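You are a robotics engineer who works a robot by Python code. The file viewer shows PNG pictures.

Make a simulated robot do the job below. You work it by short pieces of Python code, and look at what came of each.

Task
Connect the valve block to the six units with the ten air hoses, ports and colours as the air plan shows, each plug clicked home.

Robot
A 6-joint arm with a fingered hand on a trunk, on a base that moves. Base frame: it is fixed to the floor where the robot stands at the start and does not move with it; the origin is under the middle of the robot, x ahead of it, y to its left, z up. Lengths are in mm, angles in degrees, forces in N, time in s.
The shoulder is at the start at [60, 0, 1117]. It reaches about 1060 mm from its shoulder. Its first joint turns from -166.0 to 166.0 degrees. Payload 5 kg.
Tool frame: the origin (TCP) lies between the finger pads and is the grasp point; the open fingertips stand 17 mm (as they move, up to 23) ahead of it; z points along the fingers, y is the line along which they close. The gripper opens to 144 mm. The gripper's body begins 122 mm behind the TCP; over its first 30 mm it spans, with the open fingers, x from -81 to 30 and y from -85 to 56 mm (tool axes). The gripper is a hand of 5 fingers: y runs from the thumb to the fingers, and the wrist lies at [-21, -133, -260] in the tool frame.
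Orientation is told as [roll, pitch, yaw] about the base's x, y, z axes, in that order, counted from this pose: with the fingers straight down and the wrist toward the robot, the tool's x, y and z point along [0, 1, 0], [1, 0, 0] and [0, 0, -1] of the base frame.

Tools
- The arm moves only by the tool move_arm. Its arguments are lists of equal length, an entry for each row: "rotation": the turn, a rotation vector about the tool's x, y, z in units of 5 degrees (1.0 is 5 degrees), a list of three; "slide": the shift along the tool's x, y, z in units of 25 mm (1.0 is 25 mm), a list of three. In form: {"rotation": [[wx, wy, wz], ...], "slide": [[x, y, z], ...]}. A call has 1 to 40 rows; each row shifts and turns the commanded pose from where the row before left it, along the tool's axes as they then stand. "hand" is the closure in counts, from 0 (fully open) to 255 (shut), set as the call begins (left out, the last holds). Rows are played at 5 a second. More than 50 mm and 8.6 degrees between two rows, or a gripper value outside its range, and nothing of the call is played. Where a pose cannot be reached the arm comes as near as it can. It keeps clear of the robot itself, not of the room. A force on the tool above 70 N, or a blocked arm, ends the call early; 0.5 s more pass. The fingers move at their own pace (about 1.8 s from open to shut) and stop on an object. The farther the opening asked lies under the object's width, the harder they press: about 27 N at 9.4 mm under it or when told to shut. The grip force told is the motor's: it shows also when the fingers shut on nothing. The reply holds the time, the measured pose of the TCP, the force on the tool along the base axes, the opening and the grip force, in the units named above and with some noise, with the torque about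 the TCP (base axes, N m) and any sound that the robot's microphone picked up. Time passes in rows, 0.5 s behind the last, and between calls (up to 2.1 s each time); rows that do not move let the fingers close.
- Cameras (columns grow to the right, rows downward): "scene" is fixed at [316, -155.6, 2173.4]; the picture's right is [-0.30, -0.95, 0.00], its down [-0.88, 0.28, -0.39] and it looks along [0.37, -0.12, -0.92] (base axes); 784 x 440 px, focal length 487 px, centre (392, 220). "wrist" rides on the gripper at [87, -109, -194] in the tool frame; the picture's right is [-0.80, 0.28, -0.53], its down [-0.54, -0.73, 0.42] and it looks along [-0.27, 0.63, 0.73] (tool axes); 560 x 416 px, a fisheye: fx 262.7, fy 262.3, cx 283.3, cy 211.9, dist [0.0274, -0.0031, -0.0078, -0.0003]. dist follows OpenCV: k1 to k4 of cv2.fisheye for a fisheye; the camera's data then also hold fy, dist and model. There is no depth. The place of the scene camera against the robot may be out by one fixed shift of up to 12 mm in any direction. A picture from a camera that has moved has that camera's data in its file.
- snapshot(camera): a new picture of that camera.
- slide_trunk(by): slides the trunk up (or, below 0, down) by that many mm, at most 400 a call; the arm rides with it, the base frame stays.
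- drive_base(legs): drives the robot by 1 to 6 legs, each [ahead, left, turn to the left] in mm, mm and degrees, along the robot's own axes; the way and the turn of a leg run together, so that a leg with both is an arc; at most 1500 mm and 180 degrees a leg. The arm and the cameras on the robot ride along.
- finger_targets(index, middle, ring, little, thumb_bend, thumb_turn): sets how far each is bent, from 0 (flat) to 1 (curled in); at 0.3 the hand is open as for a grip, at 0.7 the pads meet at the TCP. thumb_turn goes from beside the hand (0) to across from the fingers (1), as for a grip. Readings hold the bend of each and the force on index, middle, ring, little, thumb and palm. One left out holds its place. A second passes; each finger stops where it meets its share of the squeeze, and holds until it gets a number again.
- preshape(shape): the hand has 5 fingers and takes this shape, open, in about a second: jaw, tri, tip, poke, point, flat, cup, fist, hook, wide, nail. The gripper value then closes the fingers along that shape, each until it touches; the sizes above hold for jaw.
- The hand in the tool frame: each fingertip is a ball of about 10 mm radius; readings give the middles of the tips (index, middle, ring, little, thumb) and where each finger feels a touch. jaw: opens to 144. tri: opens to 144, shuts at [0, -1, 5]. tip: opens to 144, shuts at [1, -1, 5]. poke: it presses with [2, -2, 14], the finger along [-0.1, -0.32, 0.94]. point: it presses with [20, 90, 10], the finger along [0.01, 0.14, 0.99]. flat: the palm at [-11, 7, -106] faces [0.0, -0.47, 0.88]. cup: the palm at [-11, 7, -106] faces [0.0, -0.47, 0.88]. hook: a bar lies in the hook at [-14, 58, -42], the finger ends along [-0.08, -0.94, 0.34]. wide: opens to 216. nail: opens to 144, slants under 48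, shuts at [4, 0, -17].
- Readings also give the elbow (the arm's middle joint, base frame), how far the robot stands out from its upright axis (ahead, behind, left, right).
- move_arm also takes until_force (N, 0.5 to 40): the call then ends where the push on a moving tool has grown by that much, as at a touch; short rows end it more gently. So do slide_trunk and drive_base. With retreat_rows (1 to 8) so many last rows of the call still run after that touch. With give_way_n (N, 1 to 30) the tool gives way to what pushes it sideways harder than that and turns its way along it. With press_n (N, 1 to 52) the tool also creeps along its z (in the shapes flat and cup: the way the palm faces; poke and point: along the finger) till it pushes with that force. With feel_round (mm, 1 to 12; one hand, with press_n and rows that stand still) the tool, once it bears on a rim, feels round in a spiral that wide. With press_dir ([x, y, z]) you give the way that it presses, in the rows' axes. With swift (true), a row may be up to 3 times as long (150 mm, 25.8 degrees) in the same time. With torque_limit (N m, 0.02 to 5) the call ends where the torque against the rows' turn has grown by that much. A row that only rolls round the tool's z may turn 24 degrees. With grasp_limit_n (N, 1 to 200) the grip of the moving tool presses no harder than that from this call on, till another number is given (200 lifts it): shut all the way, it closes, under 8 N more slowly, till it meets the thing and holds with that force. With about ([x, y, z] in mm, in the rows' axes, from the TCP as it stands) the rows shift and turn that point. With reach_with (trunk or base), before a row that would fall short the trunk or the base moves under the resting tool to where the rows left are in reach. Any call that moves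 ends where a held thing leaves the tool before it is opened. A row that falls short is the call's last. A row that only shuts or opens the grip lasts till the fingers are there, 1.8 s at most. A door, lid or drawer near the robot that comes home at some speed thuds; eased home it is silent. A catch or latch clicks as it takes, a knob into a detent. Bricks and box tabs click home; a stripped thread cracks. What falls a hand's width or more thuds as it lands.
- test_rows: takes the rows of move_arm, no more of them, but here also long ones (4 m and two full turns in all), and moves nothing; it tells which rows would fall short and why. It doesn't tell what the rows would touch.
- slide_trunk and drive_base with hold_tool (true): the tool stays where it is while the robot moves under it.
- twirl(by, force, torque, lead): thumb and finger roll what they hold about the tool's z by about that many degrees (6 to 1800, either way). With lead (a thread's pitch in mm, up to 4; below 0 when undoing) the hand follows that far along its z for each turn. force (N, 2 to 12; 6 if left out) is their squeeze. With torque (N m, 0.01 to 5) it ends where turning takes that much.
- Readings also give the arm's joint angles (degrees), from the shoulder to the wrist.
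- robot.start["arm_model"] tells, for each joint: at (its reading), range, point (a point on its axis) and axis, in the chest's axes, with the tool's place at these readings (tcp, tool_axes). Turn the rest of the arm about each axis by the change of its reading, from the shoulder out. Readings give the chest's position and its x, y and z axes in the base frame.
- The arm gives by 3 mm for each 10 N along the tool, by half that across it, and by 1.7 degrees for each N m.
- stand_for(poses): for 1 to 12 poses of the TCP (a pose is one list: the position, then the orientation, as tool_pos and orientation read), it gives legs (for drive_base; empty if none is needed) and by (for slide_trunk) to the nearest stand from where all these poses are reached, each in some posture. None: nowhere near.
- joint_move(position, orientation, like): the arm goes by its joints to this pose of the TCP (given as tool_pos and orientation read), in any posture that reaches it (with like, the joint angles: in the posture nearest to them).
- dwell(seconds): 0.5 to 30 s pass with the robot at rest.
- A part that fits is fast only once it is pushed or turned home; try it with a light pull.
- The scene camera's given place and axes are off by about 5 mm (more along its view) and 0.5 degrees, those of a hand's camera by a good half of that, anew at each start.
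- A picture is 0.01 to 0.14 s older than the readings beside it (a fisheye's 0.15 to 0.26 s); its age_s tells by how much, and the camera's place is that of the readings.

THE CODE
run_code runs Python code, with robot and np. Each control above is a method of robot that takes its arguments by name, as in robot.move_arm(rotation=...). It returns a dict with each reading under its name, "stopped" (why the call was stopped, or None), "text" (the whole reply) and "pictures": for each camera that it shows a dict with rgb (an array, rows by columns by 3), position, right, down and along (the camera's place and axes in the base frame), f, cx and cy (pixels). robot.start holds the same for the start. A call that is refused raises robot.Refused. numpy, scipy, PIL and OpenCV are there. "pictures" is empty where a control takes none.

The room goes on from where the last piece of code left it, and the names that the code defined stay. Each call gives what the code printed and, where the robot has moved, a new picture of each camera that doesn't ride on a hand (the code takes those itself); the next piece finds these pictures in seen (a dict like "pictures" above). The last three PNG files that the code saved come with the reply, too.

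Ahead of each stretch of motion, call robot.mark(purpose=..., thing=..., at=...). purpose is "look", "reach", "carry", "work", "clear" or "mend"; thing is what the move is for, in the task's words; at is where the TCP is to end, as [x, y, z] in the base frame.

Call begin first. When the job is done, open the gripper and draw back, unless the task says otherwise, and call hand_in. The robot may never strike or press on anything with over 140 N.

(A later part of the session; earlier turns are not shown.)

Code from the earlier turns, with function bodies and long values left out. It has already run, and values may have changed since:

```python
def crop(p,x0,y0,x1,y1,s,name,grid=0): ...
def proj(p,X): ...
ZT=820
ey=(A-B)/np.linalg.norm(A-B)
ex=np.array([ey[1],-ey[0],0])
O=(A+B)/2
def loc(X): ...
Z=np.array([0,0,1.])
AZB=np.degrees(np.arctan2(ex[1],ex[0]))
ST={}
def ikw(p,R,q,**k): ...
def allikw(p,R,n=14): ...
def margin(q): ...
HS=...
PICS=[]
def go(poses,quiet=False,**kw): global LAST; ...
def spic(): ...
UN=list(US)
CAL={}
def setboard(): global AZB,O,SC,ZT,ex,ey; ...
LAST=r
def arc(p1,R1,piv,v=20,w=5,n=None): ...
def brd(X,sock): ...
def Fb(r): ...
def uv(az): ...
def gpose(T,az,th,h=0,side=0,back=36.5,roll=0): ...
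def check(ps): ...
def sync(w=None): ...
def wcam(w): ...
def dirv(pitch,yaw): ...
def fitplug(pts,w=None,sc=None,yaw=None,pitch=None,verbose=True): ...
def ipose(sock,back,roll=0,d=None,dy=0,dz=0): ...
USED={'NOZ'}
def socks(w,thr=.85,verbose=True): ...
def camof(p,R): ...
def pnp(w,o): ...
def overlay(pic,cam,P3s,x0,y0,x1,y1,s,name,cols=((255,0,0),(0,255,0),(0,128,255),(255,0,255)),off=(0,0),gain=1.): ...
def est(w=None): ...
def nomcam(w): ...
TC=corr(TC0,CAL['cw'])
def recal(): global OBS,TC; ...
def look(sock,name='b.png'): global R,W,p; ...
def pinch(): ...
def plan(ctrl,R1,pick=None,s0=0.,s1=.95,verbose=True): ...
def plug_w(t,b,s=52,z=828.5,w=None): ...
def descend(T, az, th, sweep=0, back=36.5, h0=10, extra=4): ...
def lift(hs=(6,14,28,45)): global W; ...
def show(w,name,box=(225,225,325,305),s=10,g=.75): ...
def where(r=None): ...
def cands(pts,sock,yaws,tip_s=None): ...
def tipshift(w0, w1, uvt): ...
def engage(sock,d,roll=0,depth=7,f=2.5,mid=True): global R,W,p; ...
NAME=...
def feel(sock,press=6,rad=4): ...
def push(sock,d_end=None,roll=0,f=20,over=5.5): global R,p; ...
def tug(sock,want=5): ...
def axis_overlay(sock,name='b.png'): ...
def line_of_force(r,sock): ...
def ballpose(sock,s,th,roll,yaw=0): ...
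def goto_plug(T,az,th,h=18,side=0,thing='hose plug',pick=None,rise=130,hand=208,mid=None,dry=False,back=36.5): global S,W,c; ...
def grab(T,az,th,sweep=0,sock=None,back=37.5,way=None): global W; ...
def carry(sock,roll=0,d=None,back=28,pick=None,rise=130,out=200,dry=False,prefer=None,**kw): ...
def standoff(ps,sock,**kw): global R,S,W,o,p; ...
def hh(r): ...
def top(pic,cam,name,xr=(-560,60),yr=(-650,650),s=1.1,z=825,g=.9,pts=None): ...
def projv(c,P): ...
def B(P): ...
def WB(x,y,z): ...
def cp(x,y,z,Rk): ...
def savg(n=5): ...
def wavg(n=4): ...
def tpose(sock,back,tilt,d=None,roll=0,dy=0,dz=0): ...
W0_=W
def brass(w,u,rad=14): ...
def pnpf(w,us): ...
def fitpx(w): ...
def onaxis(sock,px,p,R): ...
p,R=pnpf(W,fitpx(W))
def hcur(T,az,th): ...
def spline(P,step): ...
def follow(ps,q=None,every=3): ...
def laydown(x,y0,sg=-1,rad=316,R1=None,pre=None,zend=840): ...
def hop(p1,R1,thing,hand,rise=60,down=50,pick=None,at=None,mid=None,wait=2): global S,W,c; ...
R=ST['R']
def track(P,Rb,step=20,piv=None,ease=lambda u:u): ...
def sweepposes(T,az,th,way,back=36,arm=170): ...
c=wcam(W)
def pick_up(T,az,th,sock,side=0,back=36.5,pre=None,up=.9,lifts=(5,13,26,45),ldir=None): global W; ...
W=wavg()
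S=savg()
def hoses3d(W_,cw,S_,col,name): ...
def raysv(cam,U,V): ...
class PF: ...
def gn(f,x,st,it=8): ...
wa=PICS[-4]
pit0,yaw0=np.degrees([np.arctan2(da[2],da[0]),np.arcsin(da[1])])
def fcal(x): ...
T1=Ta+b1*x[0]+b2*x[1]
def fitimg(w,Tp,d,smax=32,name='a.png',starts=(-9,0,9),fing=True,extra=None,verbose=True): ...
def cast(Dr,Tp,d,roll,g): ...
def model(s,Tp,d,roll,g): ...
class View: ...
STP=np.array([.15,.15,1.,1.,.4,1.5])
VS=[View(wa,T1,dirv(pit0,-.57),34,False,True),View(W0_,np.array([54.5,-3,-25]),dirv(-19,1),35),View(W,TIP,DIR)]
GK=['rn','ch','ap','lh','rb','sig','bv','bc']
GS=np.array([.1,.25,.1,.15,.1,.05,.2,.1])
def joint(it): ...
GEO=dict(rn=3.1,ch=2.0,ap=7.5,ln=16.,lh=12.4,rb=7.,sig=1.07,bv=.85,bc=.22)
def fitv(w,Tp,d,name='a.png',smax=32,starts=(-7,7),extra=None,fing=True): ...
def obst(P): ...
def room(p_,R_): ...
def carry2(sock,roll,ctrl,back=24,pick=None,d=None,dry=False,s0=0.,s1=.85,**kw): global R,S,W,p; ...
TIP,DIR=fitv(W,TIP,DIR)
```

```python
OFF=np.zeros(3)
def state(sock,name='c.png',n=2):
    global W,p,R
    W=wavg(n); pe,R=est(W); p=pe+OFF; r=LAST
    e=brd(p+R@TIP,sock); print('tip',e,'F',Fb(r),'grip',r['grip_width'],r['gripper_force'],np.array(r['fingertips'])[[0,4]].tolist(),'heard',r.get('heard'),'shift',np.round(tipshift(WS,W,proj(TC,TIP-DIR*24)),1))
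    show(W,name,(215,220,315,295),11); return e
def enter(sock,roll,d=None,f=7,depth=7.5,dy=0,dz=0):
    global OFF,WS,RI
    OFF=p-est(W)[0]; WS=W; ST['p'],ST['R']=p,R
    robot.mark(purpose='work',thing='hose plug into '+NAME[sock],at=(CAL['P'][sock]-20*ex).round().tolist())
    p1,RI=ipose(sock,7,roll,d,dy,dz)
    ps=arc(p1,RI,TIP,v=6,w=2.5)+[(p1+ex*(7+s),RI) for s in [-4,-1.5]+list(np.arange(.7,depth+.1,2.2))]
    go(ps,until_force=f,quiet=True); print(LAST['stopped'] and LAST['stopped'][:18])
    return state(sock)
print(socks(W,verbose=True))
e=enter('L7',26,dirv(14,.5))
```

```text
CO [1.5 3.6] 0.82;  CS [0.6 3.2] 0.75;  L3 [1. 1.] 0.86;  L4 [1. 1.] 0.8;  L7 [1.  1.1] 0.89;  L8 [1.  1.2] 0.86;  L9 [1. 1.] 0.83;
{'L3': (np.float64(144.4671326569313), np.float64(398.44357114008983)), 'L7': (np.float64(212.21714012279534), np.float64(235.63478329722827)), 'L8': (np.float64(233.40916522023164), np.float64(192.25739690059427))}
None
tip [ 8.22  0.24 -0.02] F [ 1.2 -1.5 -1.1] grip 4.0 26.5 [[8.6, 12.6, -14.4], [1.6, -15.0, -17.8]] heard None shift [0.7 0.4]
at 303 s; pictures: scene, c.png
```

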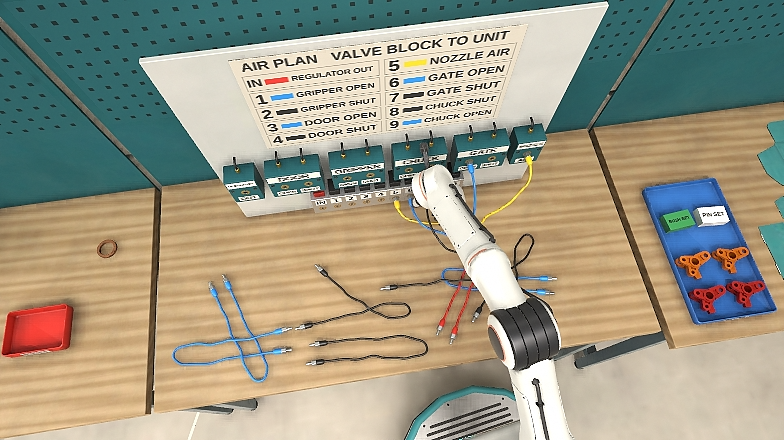

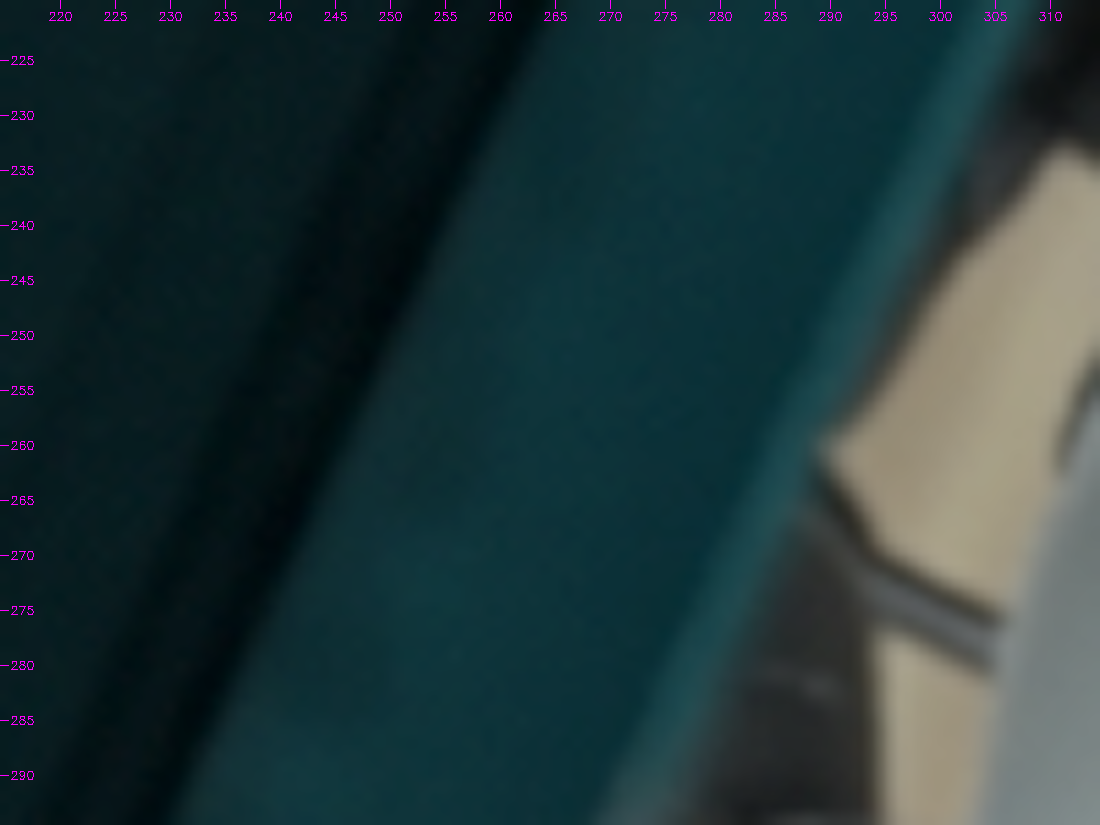

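```python
def home(sock,e,f=24,over=7,R1=None):
    p0=ST['p'].copy(); R_=ST['R']; Lh=16-e[0]+over; n=int(np.ceil(Lh/2.8))
    go([(p0+ex*Lh*(i+1)/n,R_) for i in range(n)],until_force=f,quiet=True); print(LAST['stopped'] and LAST['stopped'][:18])
    sn='snap' in str(LAST.get('heard','')); e=state(sock)
    return sn,e
def pull(sock):
    F=tug(sock)
    if F<2.5: F=tug(sock)
    return F
sn,e=home('L7',e-np.array([1.5,0,0]))
if sn: pull('L7'); state('L7')
```

```text
None
tip [20.85  0.22  1.07] F [-13.9  -2.4   2.1] grip 4.6 26.8 [[5.9, 11.4, -15.8], [0.3, -15.2, -17.1]] heard snap shift [-0.9 -5. ]
t 305.2 stop None p [875.4, -418.3, 905.4] F [2.0, -0.3, 0.6] w 4.4 27.2 q [-2, 45, 72, -34, 64, 99] tr 1117.5 {'touch': [[2.4, 5.0, -10.3], None, None, None, [-1.1, -7.7, -11.0]], "joints allow a turn about the tool's z of": [50.0, -50.0]}
   meas-cmd [3.02 0.6  0.93] [-0.11 -0.04 -0.09]
pull 2.0
t 305.9 stop None p [872.4, -418.0, 905.3] F [5.8, -2.1, 0.1] w 4.5 26.7 q [-2, 45, 72, -34, 64, 99] tr 1117.4 {'touch': [[1.7, 5.5, -10.4], None, None, None, [1.1, -8.0, -9.6]], "joints allow a turn about the tool's z of": [50.0, -50.0]}
   meas-cmd [1.26 0.71 0.83] [-0.01 -0.05  0.21]
pull 6.0
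tip [16.78  0.81  1.61] F [ 6.  -1.2  0.1] grip 4.5 26.7 [[5.2, 10.9, -15.7], [4.6, -17.2, -16.6]] heard None shift [-0.8  5. ]
at 306 s; pictures: scene, c.png
```

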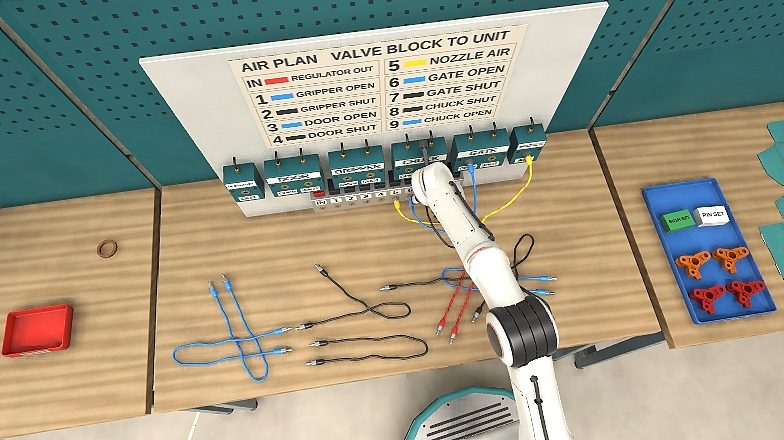

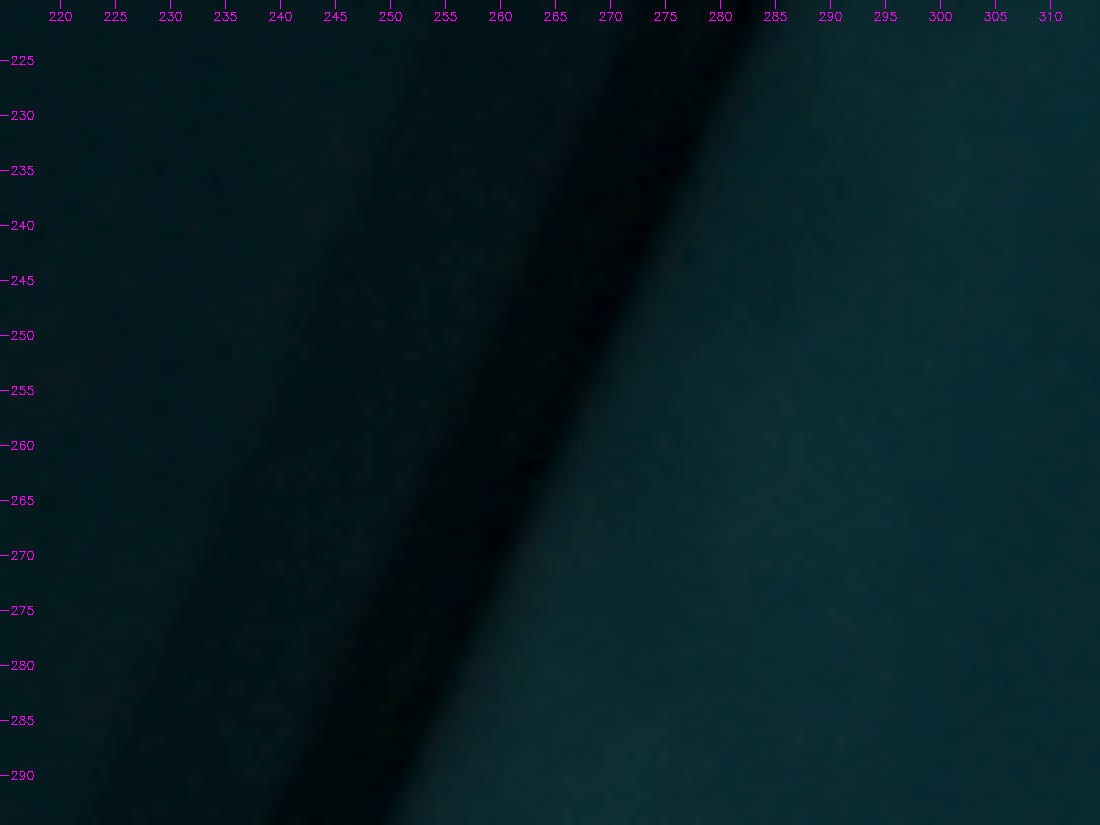

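```python
def tug(sock,want=5.5):
    F=Fb(LAST)[0]; d=min(12,(want-F)/1.9); p0=ST['p'].copy(); R_=ST['R']
    if LAST['stopped']: d=min(d,5)
    r=go([(p0-ex*d*k,R_) for k in (.5,1)],quiet=True); F=Fb(r)[0]; print('pull',F)
    if F>2.5: USED.add(sock)
    return F
S=savg(); top(S,SC,'a.png',(-460,-240),(-470,-250),5.5,z=828.5); top(S,SC,'b.png',(-490,0),(-480,320),1.8)
print([ (i,round(w_['r']['clock'])) for i,w_ in enumerate(PICS[-22:],len(PICS)-22)])
```

```text
[(83, 253), (84, 257), (85, 261), (86, 266), (87, 269), (88, 269), (89, 280), (90, 280), (91, 283), (92, 283), (93, 287), (94, 287), (95, 289), (96, 291), (97, 293), (98, 294), (99, 296), (100, 296), (101, 300), (102, 302), (103, 304), (104, 306)]
at 306 s; pictures: a.png, b.png
```

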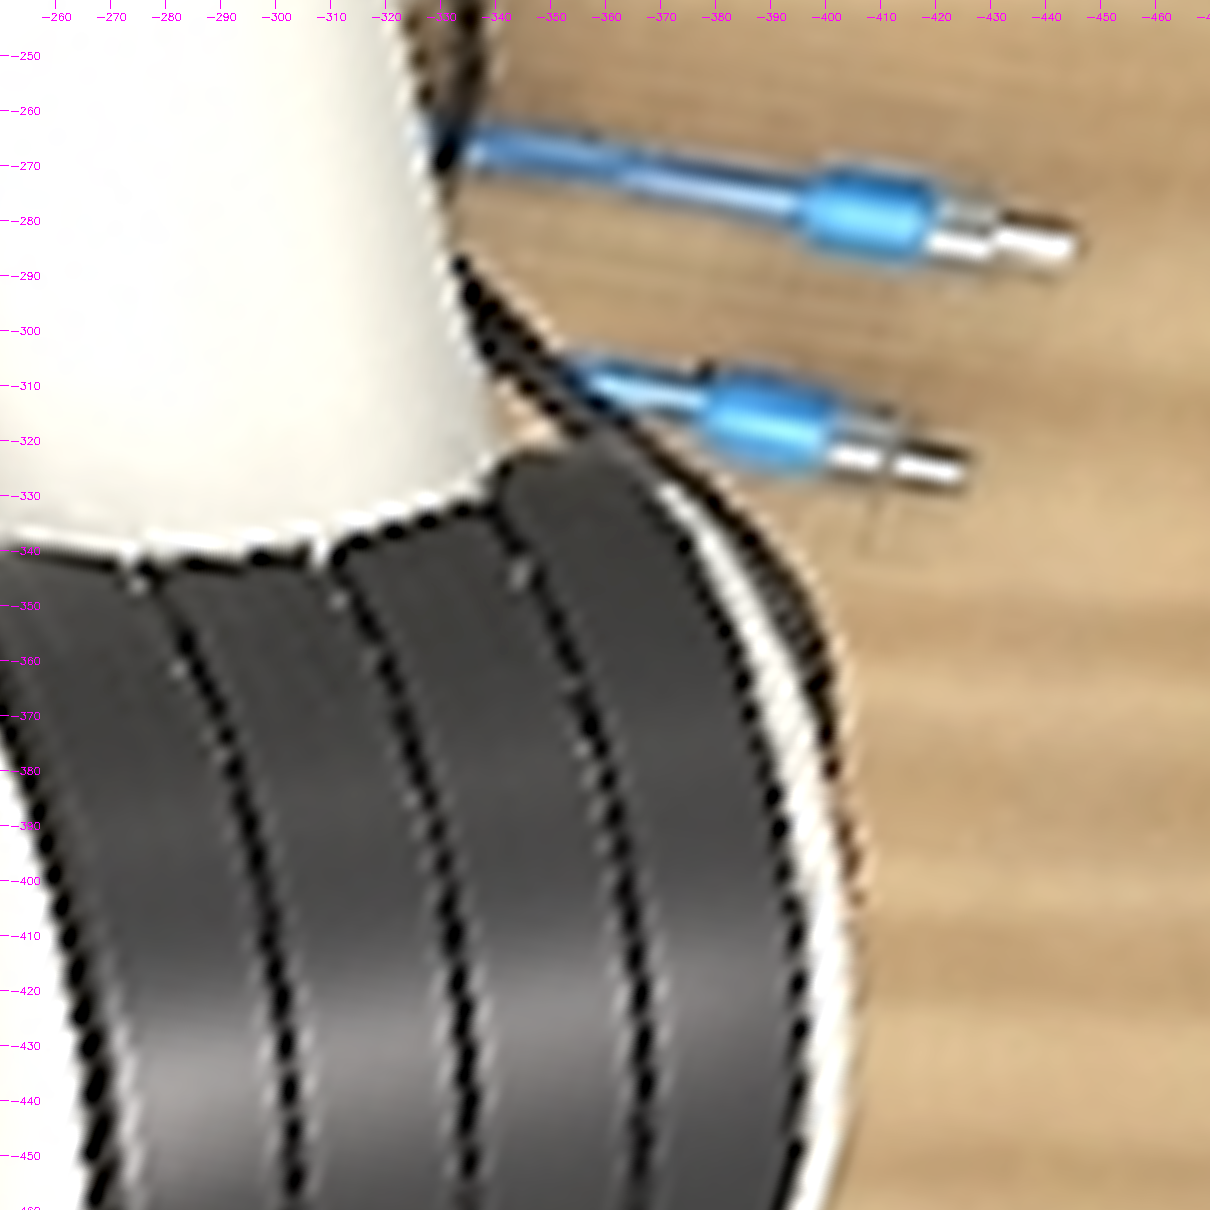

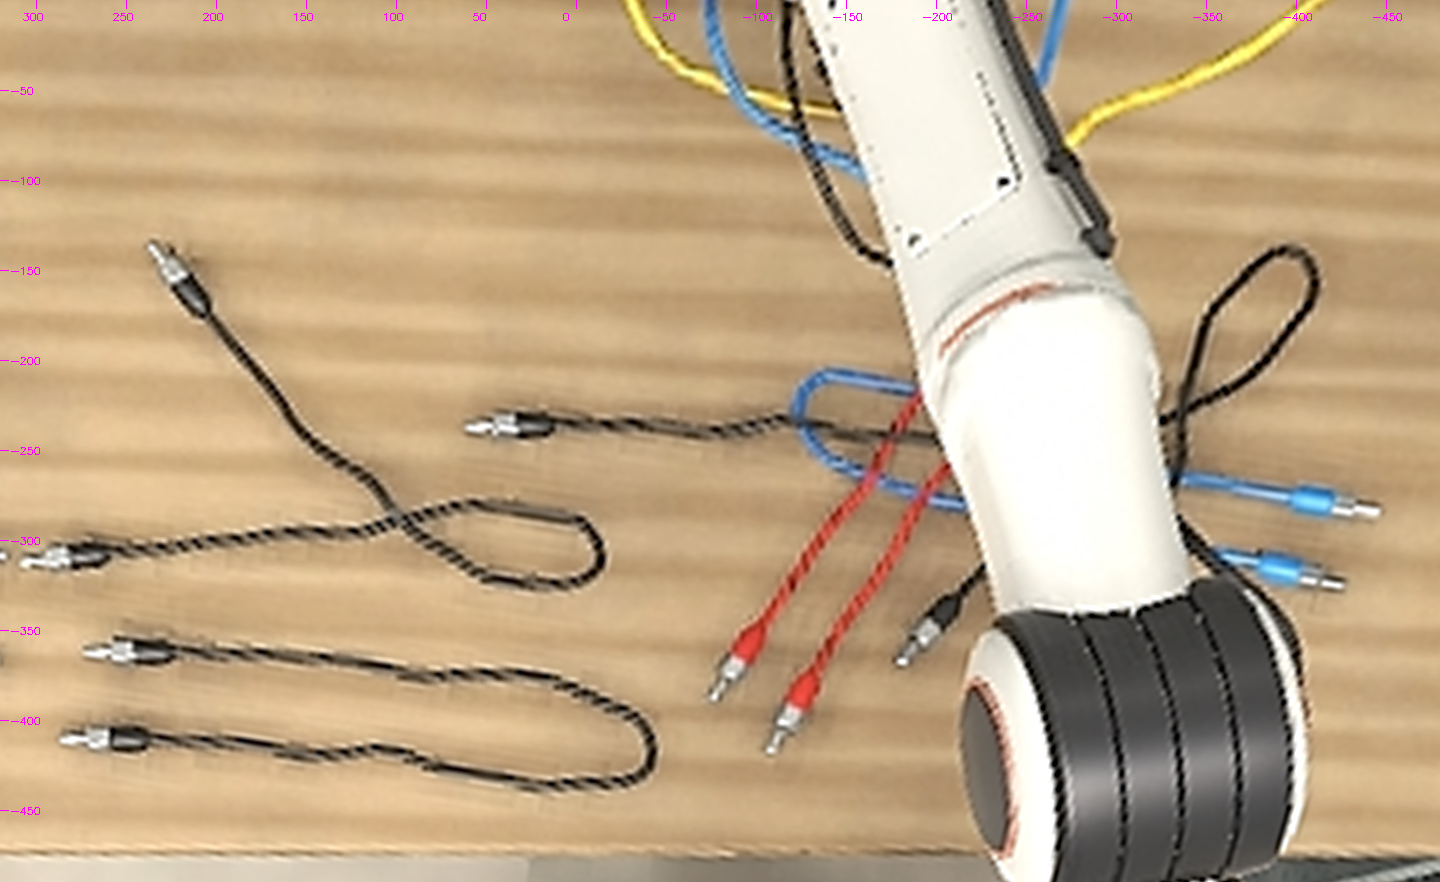

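```python
def leave_to(T,az,th,thing,side=0,roll=0,h=17,back=34,pick=None,mid=None,hand=208,dry=False,out=(65,55),via=(130,170),hi=200,s0=.08,s1=.88):
    global W,c,S
    p1,R1=gpose(T,az,th,h=h,side=side,back=back,roll=roll); p0=ST['p']; up=-ST['R'][:,2]; up=up-ex*(up@ex); up/=np.linalg.norm(up)
    if up[2]<.9: up=(up+Z*.5); up/=np.linalg.norm(up)
    pl=plan([p0+up*out[0]-ex*out[1],p0+Z*via[0]-ex*via[1]]+(mid or [])+[p1+Z*hi,p1+Z*60,p1],R1,s0=s0,s1=s1,pick=pick)
    for o_ in pl:
        print('  ',[B(a).round().astype(int).tolist() for a,b in o_[1][::3]])
        if dry: continue
        if check(o_[1]):
            robot.mark(purpose='reach',thing=thing,at=gpose(T,az,th,back=back)[0].round().tolist())
            r=go([(ST['p'],ST['R'])]*2+o_[1]+[o_[1][-1]],hand=hand,grasp_limit_n=200); hover(T,az); return True
    if not dry: print('NOT MOVED')
def hover(T,az,n=3):
    global W,c,S
    W=wavg(n); sync(W); c=wcam(W); S=spic(); b=B(T-uv(az)*25); x0,y0=(np.round(b[:2]/10)*10).astype(int)
    top(W,c,'a.png',(x0-55,x0+55),(y0-55,y0+55),9,z=829,pts=[T,T-uv(az)*28,T-uv(az)*51]); crop(W,0,0,560,416,2,'b.png'); top(S,SC,'c.png',(-490,30),(-520,560),1.35)
T=WB(-435,-293.5,829); az=AZB+171
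leave_to(T,az,28,'black hose plug for port 8',dry=True)
print([q.round() for q in allikw(*ipose('L8',24,26,dirv(14,0)),20)])
```

```text
end [  35.   40.  104.    2.   90. -142.] rows 29 clear (-6, 0, 0) margin 30 turn 183 of 168 max tilt 44
  end [  35.   40.  104. -125.  -90.   91.] rows 28 clear (-6, 0, 0) margin 4 turn 179 of 168 max tilt 29
   [[-35, -107, 915], [-90, -119, 955], [-140, -135, 978], [-195, -158, 991], [-256, -192, 994], [-316, -231, 980], [-357, -261, 956], [-381, -280, 927], [-396, -293, 892], [-402, -298, 834]]
   [[-35, -106, 915], [-94, -120, 958], [-147, -138, 980], [-196, -159, 991], [-241, -183, 994], [-283, -209, 990], [-322, -235, 978], [-357, -261, 955], [-386, -284, 918], [-402, -298, 848]]
[array([  1.,  38.,  84., -32.,  57., 100.]), array([  1.,  38.,  84., 178., -57., -50.])]
at 306 s; pictures: none, as the robot has not moved
```

```python
def yaws(ps): return [int(np.degrees(np.arctan2(b[1,0],b[0,0]))-AZB) for a,b in ps]
def tilts(ps): return [int(np.degrees(np.arccos(-b[2,2]))) for a,b in ps]
def whatif(p0,Ra,q0,ctrl,R1,**k):
    sv=dict(ST); ST.update(p=p0,R=Ra,q=np.array(q0,float))
    try: pl=plan(ctrl,R1,**k)
    finally: ST.update(sv)
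    for o_ in pl: print('     ->',o_[3].round(),yaws(o_[1][::3]),tilts(o_[1][::3]))
    return pl
pg,Rg_=gpose(T,az,28,h=45,back=34); p1,R1=ipose('L8',24,26,dirv(14,0))
for q_ in allikw(pg,Rg_,20):
    print(q_.round()); whatif(pg,Rg_,q_,[pg+Z*120,p1-ex*150+Z*120+ey*60,p1-ex*45+Z*35,p1],R1,s1=.85)
```

```text
[  35.   37.  104.    0.   93. -142.]
  end [  1.  38.  84. -32.  57. 100.] rows 28 clear (13, 198, 0) margin 33 turn 181 of 168 max tilt 43
     -> [  1.  38.  84. -32.  57. 100.] [168, 148, 126, 105, 85, 64, 42, 21, 0, -6] [28, 35, 41, 43, 40, 36, 30, 27, 27, 29]
[  35.   37.  104. -124.  -93.   94.]
  end [  1.  38.  84. -32.  57. 100.] rows 27 clear (13, 198, 0) margin 5 turn 175 of 168 max tilt 29
     -> [  1.  38.  84. -32.  57. 100.] [168, 149, 128, 107, 86, 62, 39, 15, -6] [27, 21, 17, 16, 19, 21, 23, 25, 29]
at 306 s; pictures: none, as the robot has not moved
```

```python
leave_to(T,az,28,'black hose plug for port 8',pick=lambda q:q[4]>0,via=(120,220),mid=[WB(-350,-130,1030)],hi=170,s0=.14)
```

```text
end [  35.   40.  104.    2.   90. -142.] rows 30 clear (-6, 0, 0) margin 30 turn 184 of 168 max tilt 45
   [[-35, -106, 914], [-125, -116, 966], [-193, -126, 989], [-245, -142, 1000], [-286, -163, 1002], [-320, -186, 997], [-348, -213, 986], [-372, -241, 967], [-390, -270, 936], [-401, -295, 877]]
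  test: every row is in reach
t 315.4 stop None p [470.6, -553.2, 833.8] F [-0.3, 0.0, -0.5] w 26.6 0.1 q [35, 40, 104, 2, 90, -142] tr 1116.7 {"joints allow a turn about the tool's z of": [80.0, -30.0]}
   meas-cmd [ 1.09  1.59 -0.11] [-0.   0.  -0.2]
at 315 s; pictures: scene, a.png, b.png, c.png
```

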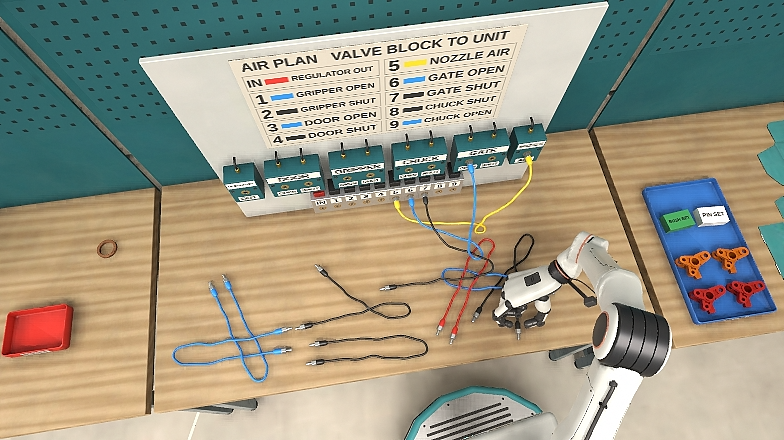

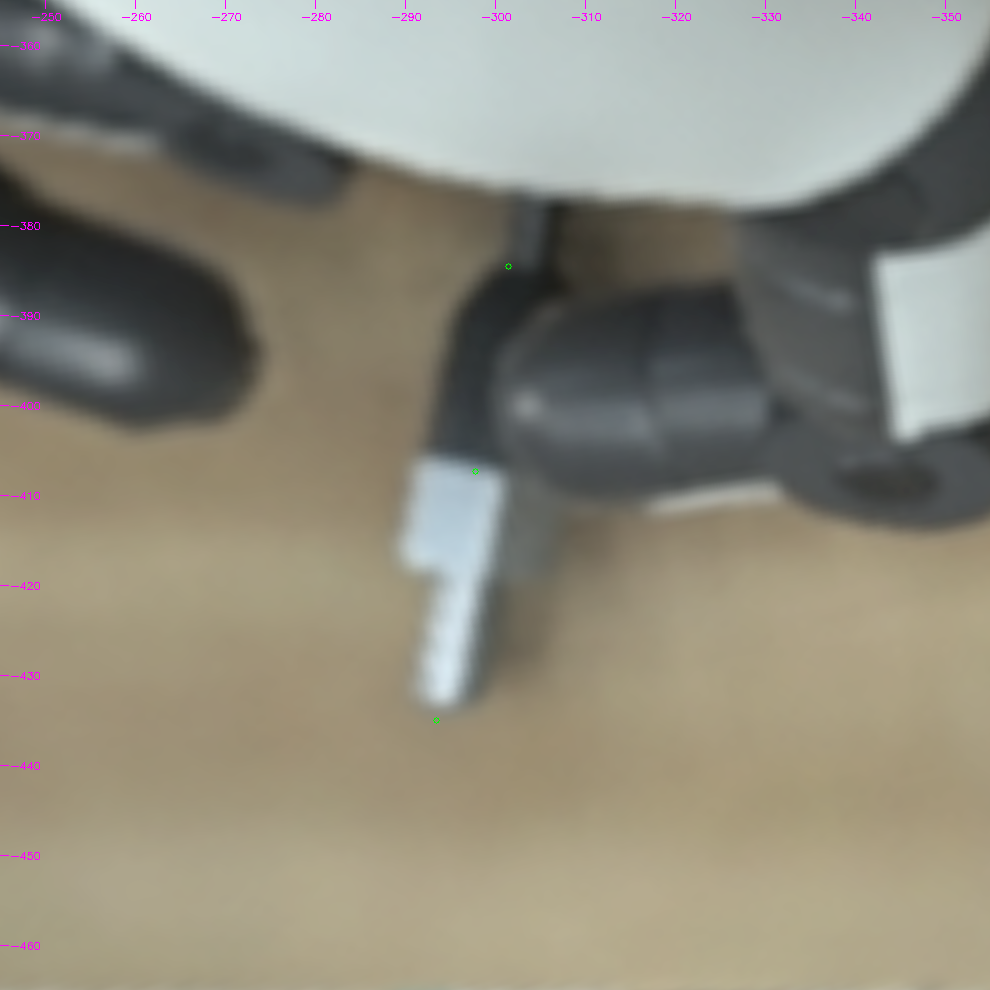

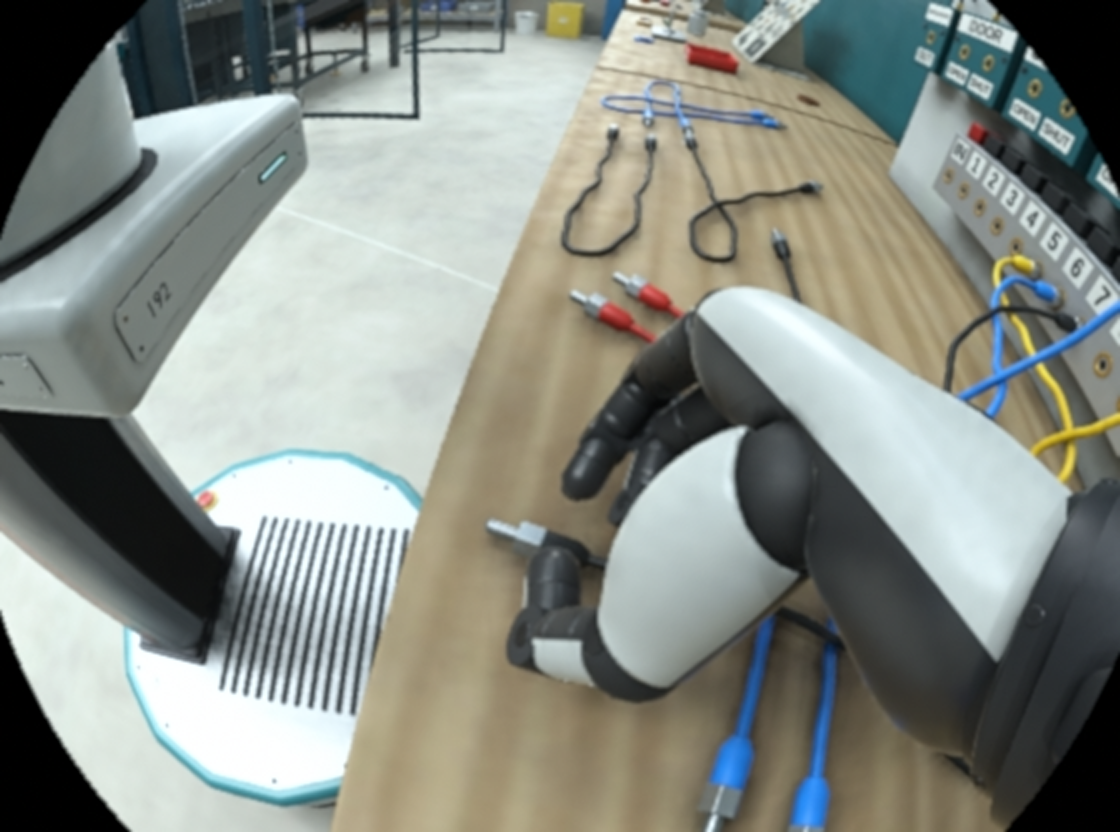

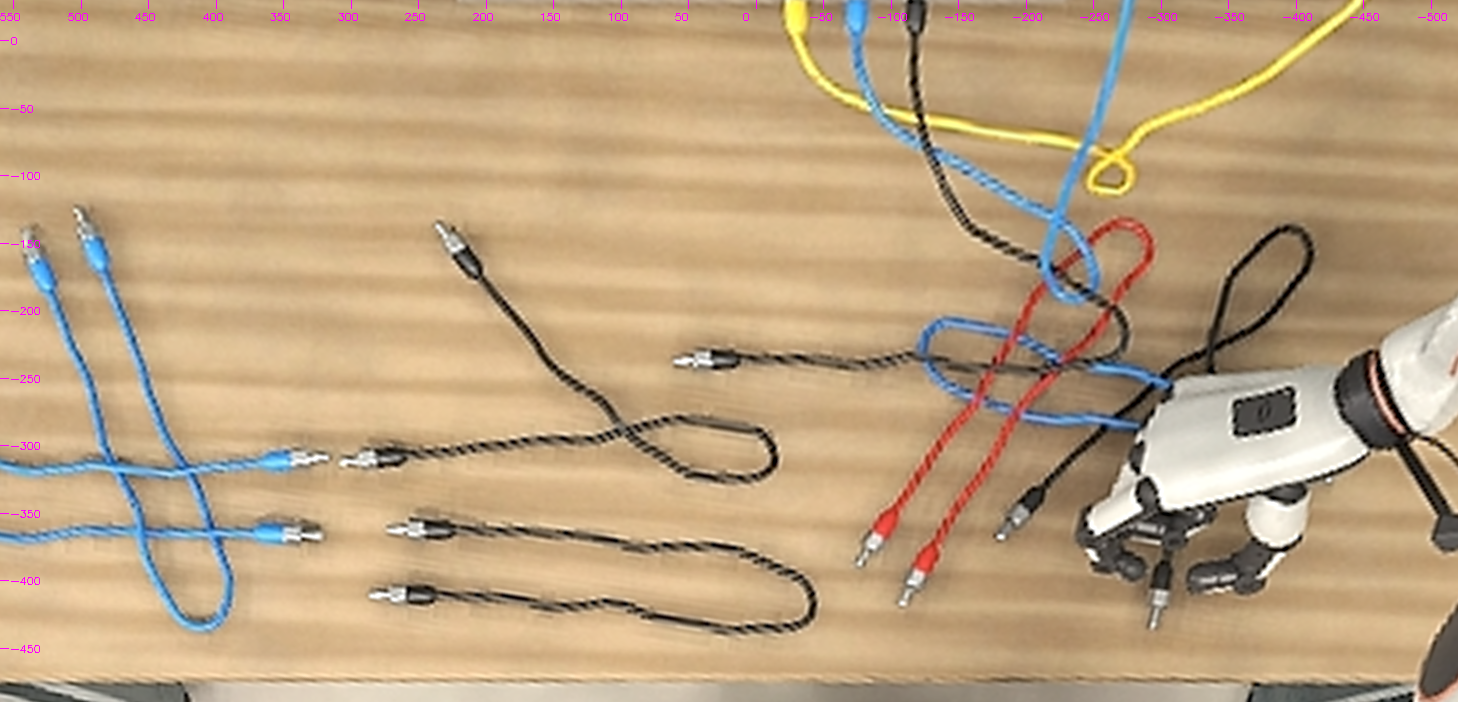

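```python
T=WB(-434.2,-294.7,829); az=AZB+169.8
ok=pick_up(T,az,28,'L8',side=1.5,back=33.5,pre=[gpose(T,az,28,h,1.5,33.5) for h in (12,7,4)])
if ok: W=wavg(3); TIP,DIR=fitv(W,np.array([36.,-3,0]),dirv(17,0))
```

```text
touch h -0.9 [-0.6, 0.4, 0.4] None True
t 319.4 stop None p [469.1, -553.6, 816.6] F [-0.5, 0.7, 1.0] w 8.2 12.4 q [36, 42, 104, 4, 88, -142] tr 1116.7 {'mean force': [0.02, 0.02, 1.12], 'touch': [[3.9, 5.4, -10.6], None, None, None, [4.8, -10.1, -10.6]], "joints allow a turn about the tool's z of": [80.0, -30.0]}
   meas-cmd [-1.2  0.1 -0.3] [-0.  -0.  -0.1]
[[4.7, 12.4, -16.6], [3.5, -17.6, -18.2]] [11.0, 0.0, 0.1, 0.0, 9.7, 0.1]
DOUBTFUL GRIP
at 319 s; pictures: scene, a.png, b.png
```

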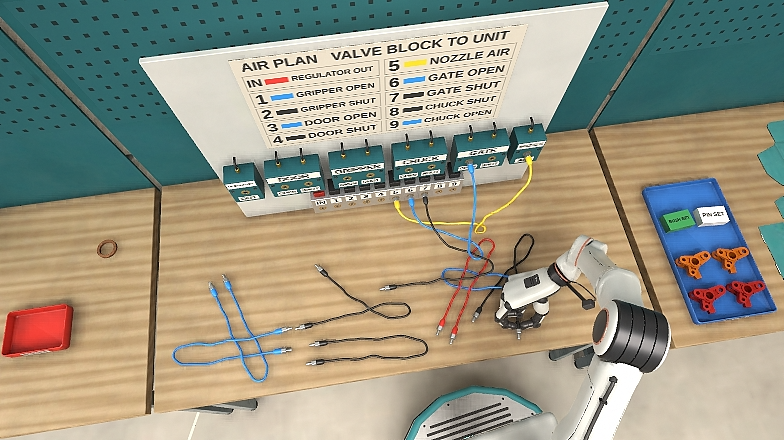

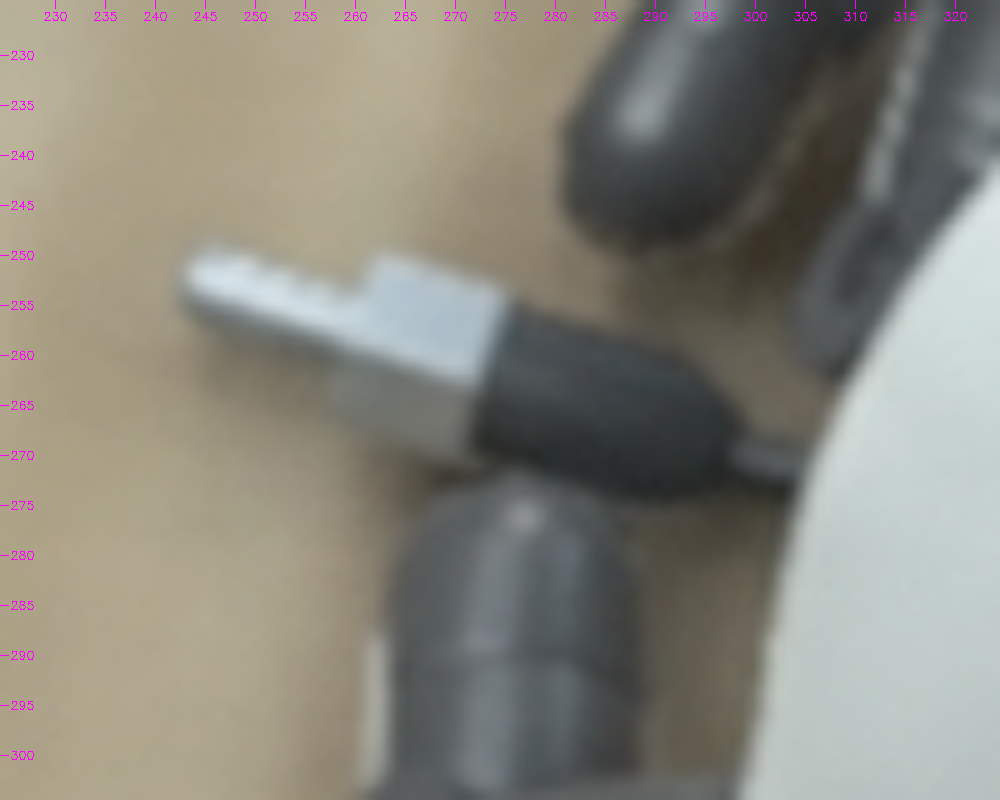

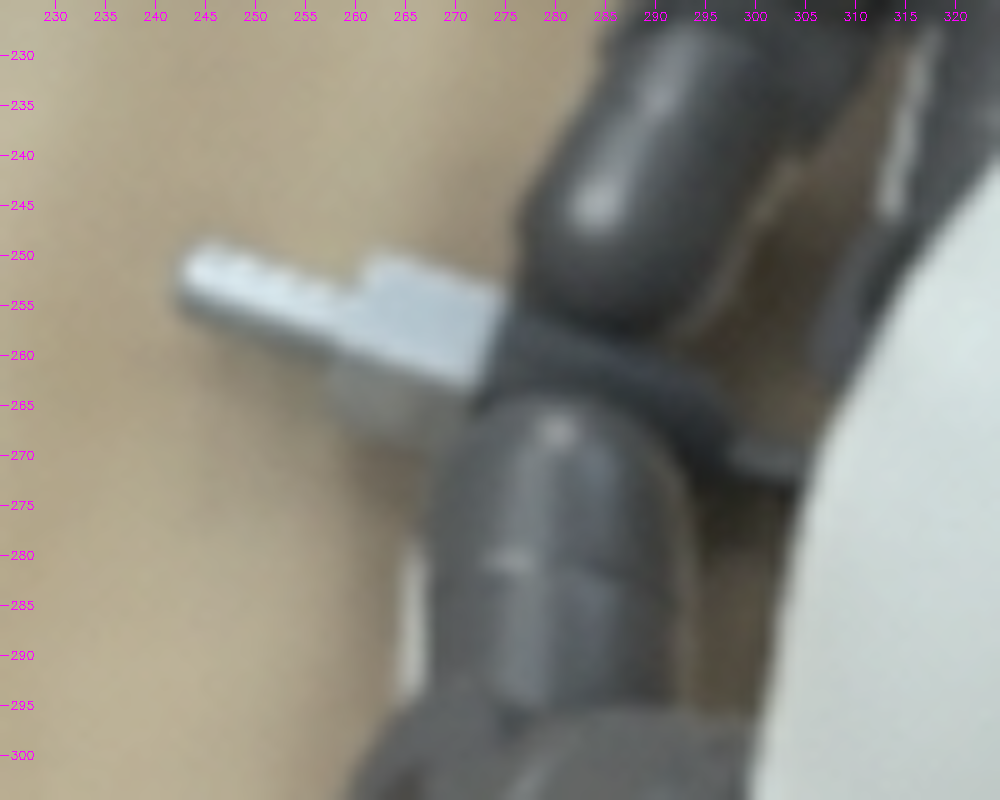

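```python
TIP,DIR=np.array([35.8,-3,-1.5]),dirv(16,0)
ok=carry2('L8',26,lambda p0,p1:[p0+Z*150,WB(-330,-150,1040),p1-ex*150+Z*140+ey*50,p1-ex*45+Z*35],pick=lambda q:q[4]>0,s0=.06,s1=.8,hand=255)
if ok: TIP,DIR=fitv(W,TIP,DIR); print(brd(p+R@TIP,'L8'),(R@DIR)@ey,(R@DIR)@Z)
```

```text
end [  1.  38.  85. -33.  55. 103.] rows 30 clear (6, 0, 8) margin 31 turn 184 of 167 max tilt 41
  home [  1.  45.  73. -33.  60.  99.] True [[-402, -297, 832], [-393, -282, 892], [-378, -259, 932], [-361, -237, 958], [-343, -218, 975], [-324, -201, 987], [-305, -186, 996], [-286, -173, 1000], [-265, -161, 1002], [-243, -151, 1001], [-219, -144, 997], [-192, -138, 989], [-162, -135, 976], [-124, -136, 954], [-69, -144, 912]]
  test: every row is in reach
t 326.1 stop None p [830.3, -451.2, 901.8] F [-0.5, 1.6, 0.9] w 2.4 12.3 q [1, 38, 86, -33, 55, 103] tr 1117.1 {'touch': [[0.6, 5.8, -8.7], None, None, None, [2.1, -8.1, -9.3]], "joints allow a turn about the tool's z of": [140.0, -40.0]}
   meas-cmd [-2.36  3.88 -1.24] [-0.17  0.21  0.28]
[[3.6, 12.3, -15.6], [2.9, -15.9, -16.9]] [16.8, 0.0, 0.0, 0.1, 16.9, 0.0]
  rms 5.95 tip [35.4 -0.9  3.7] pitch 18.1 yaw 2.0 pinch at 36.7
  rms 5.96 tip [35.7 -1.2  3.1] pitch 16.7 yaw 1.6 pinch at 36.6
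  rms 5.96 tip [35.4 -0.8  3.8] pitch 17.0 yaw 2.0 pinch at 36.6
[-25.88   3.16  -6.47] -0.014776668990492696 -0.03836747336792457
at 326 s; pictures: scene, b.png, c.png, a.png
```

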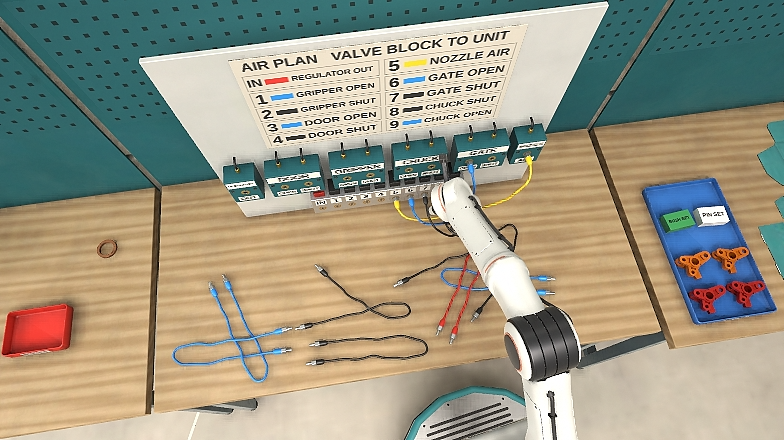

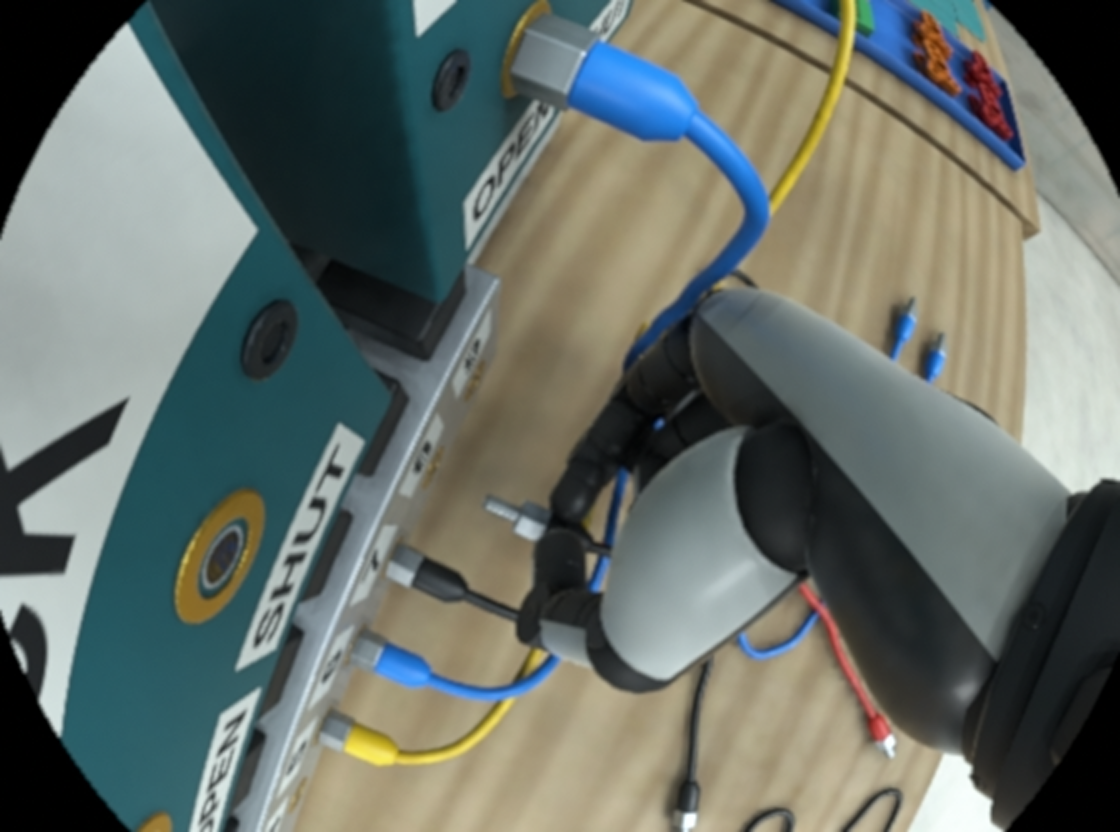

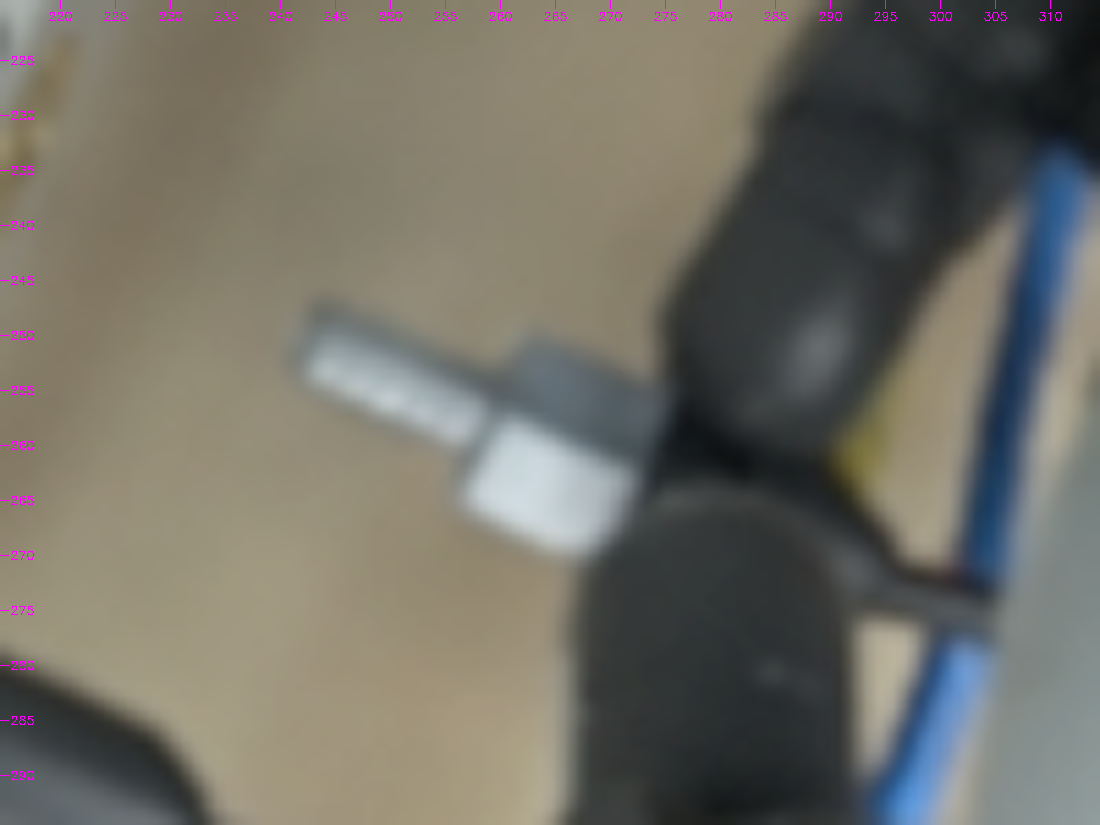

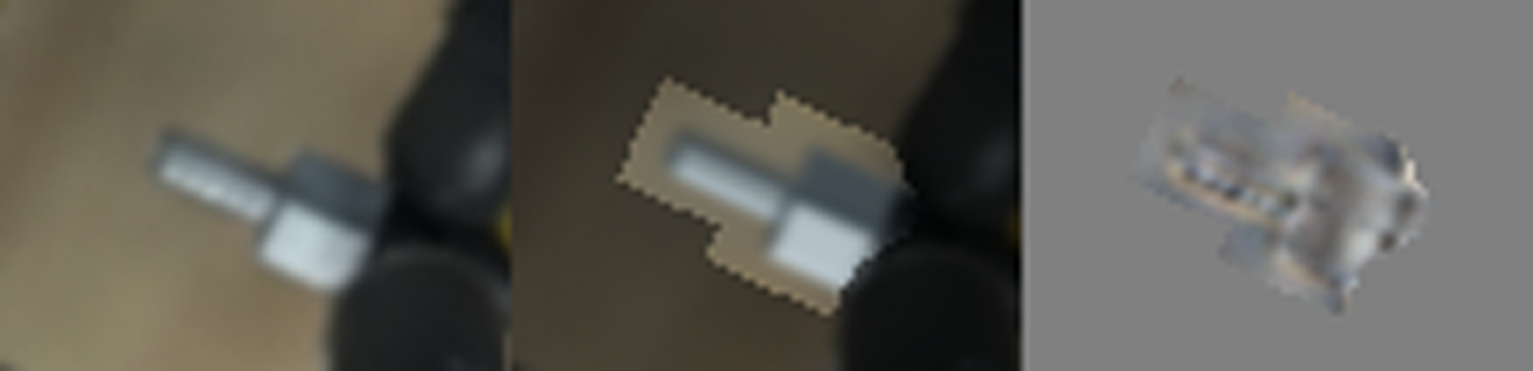

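```python
o=socks(W,thr=.7); p,R=pnp(W,o); print(brd(p+R@TIP,'L8'))
o2={k:v for k,v in o.items() if k[0]=='L'}; p2,R2=pnp(W,o2); print(brd(p2+R2@TIP,'L8'))
w=dict(W); overlay(w,camof(p,R),[[CAL['P'][k] for k in ('L6','L7','L8','L9','CS','GaO')]],80,170,280,340,6,'a.png')
T2,D2=fitv(W,TIP,DIR,name='b.png',smax=29,extra=lambda U,V:~((U>272.5)&(V<254)))
```

```text
  CS [-0.3  3.3] 0.78;  L8 [0.1 1.2] 0.82;  L9 [0.  1.3] 0.8;
pnp 3 [ 0.3  -1.04  0.13 -0.02 -0.09  0.02] rms 0.06
[-25.43   2.19  -6.28]
pnp 2 [ 0.29 -0.98  0.47 -0.01 -0.01 -0.  ] rms 0.05
[-25.45   2.23  -5.99]
  rms 5.59 tip [35.3 -0.8  3.9] pitch 17.8 yaw 2.0 pinch at 36.7
  rms 5.60 tip [35.2 -0.6  4.2] pitch 18.1 yaw 1.8 pinch at 36.8
  rms 5.61 tip [35.3 -0.8  3.8] pitch 18.1 yaw 2.4 pinch at 36.7
at 326 s; pictures: a.png, b.png
```

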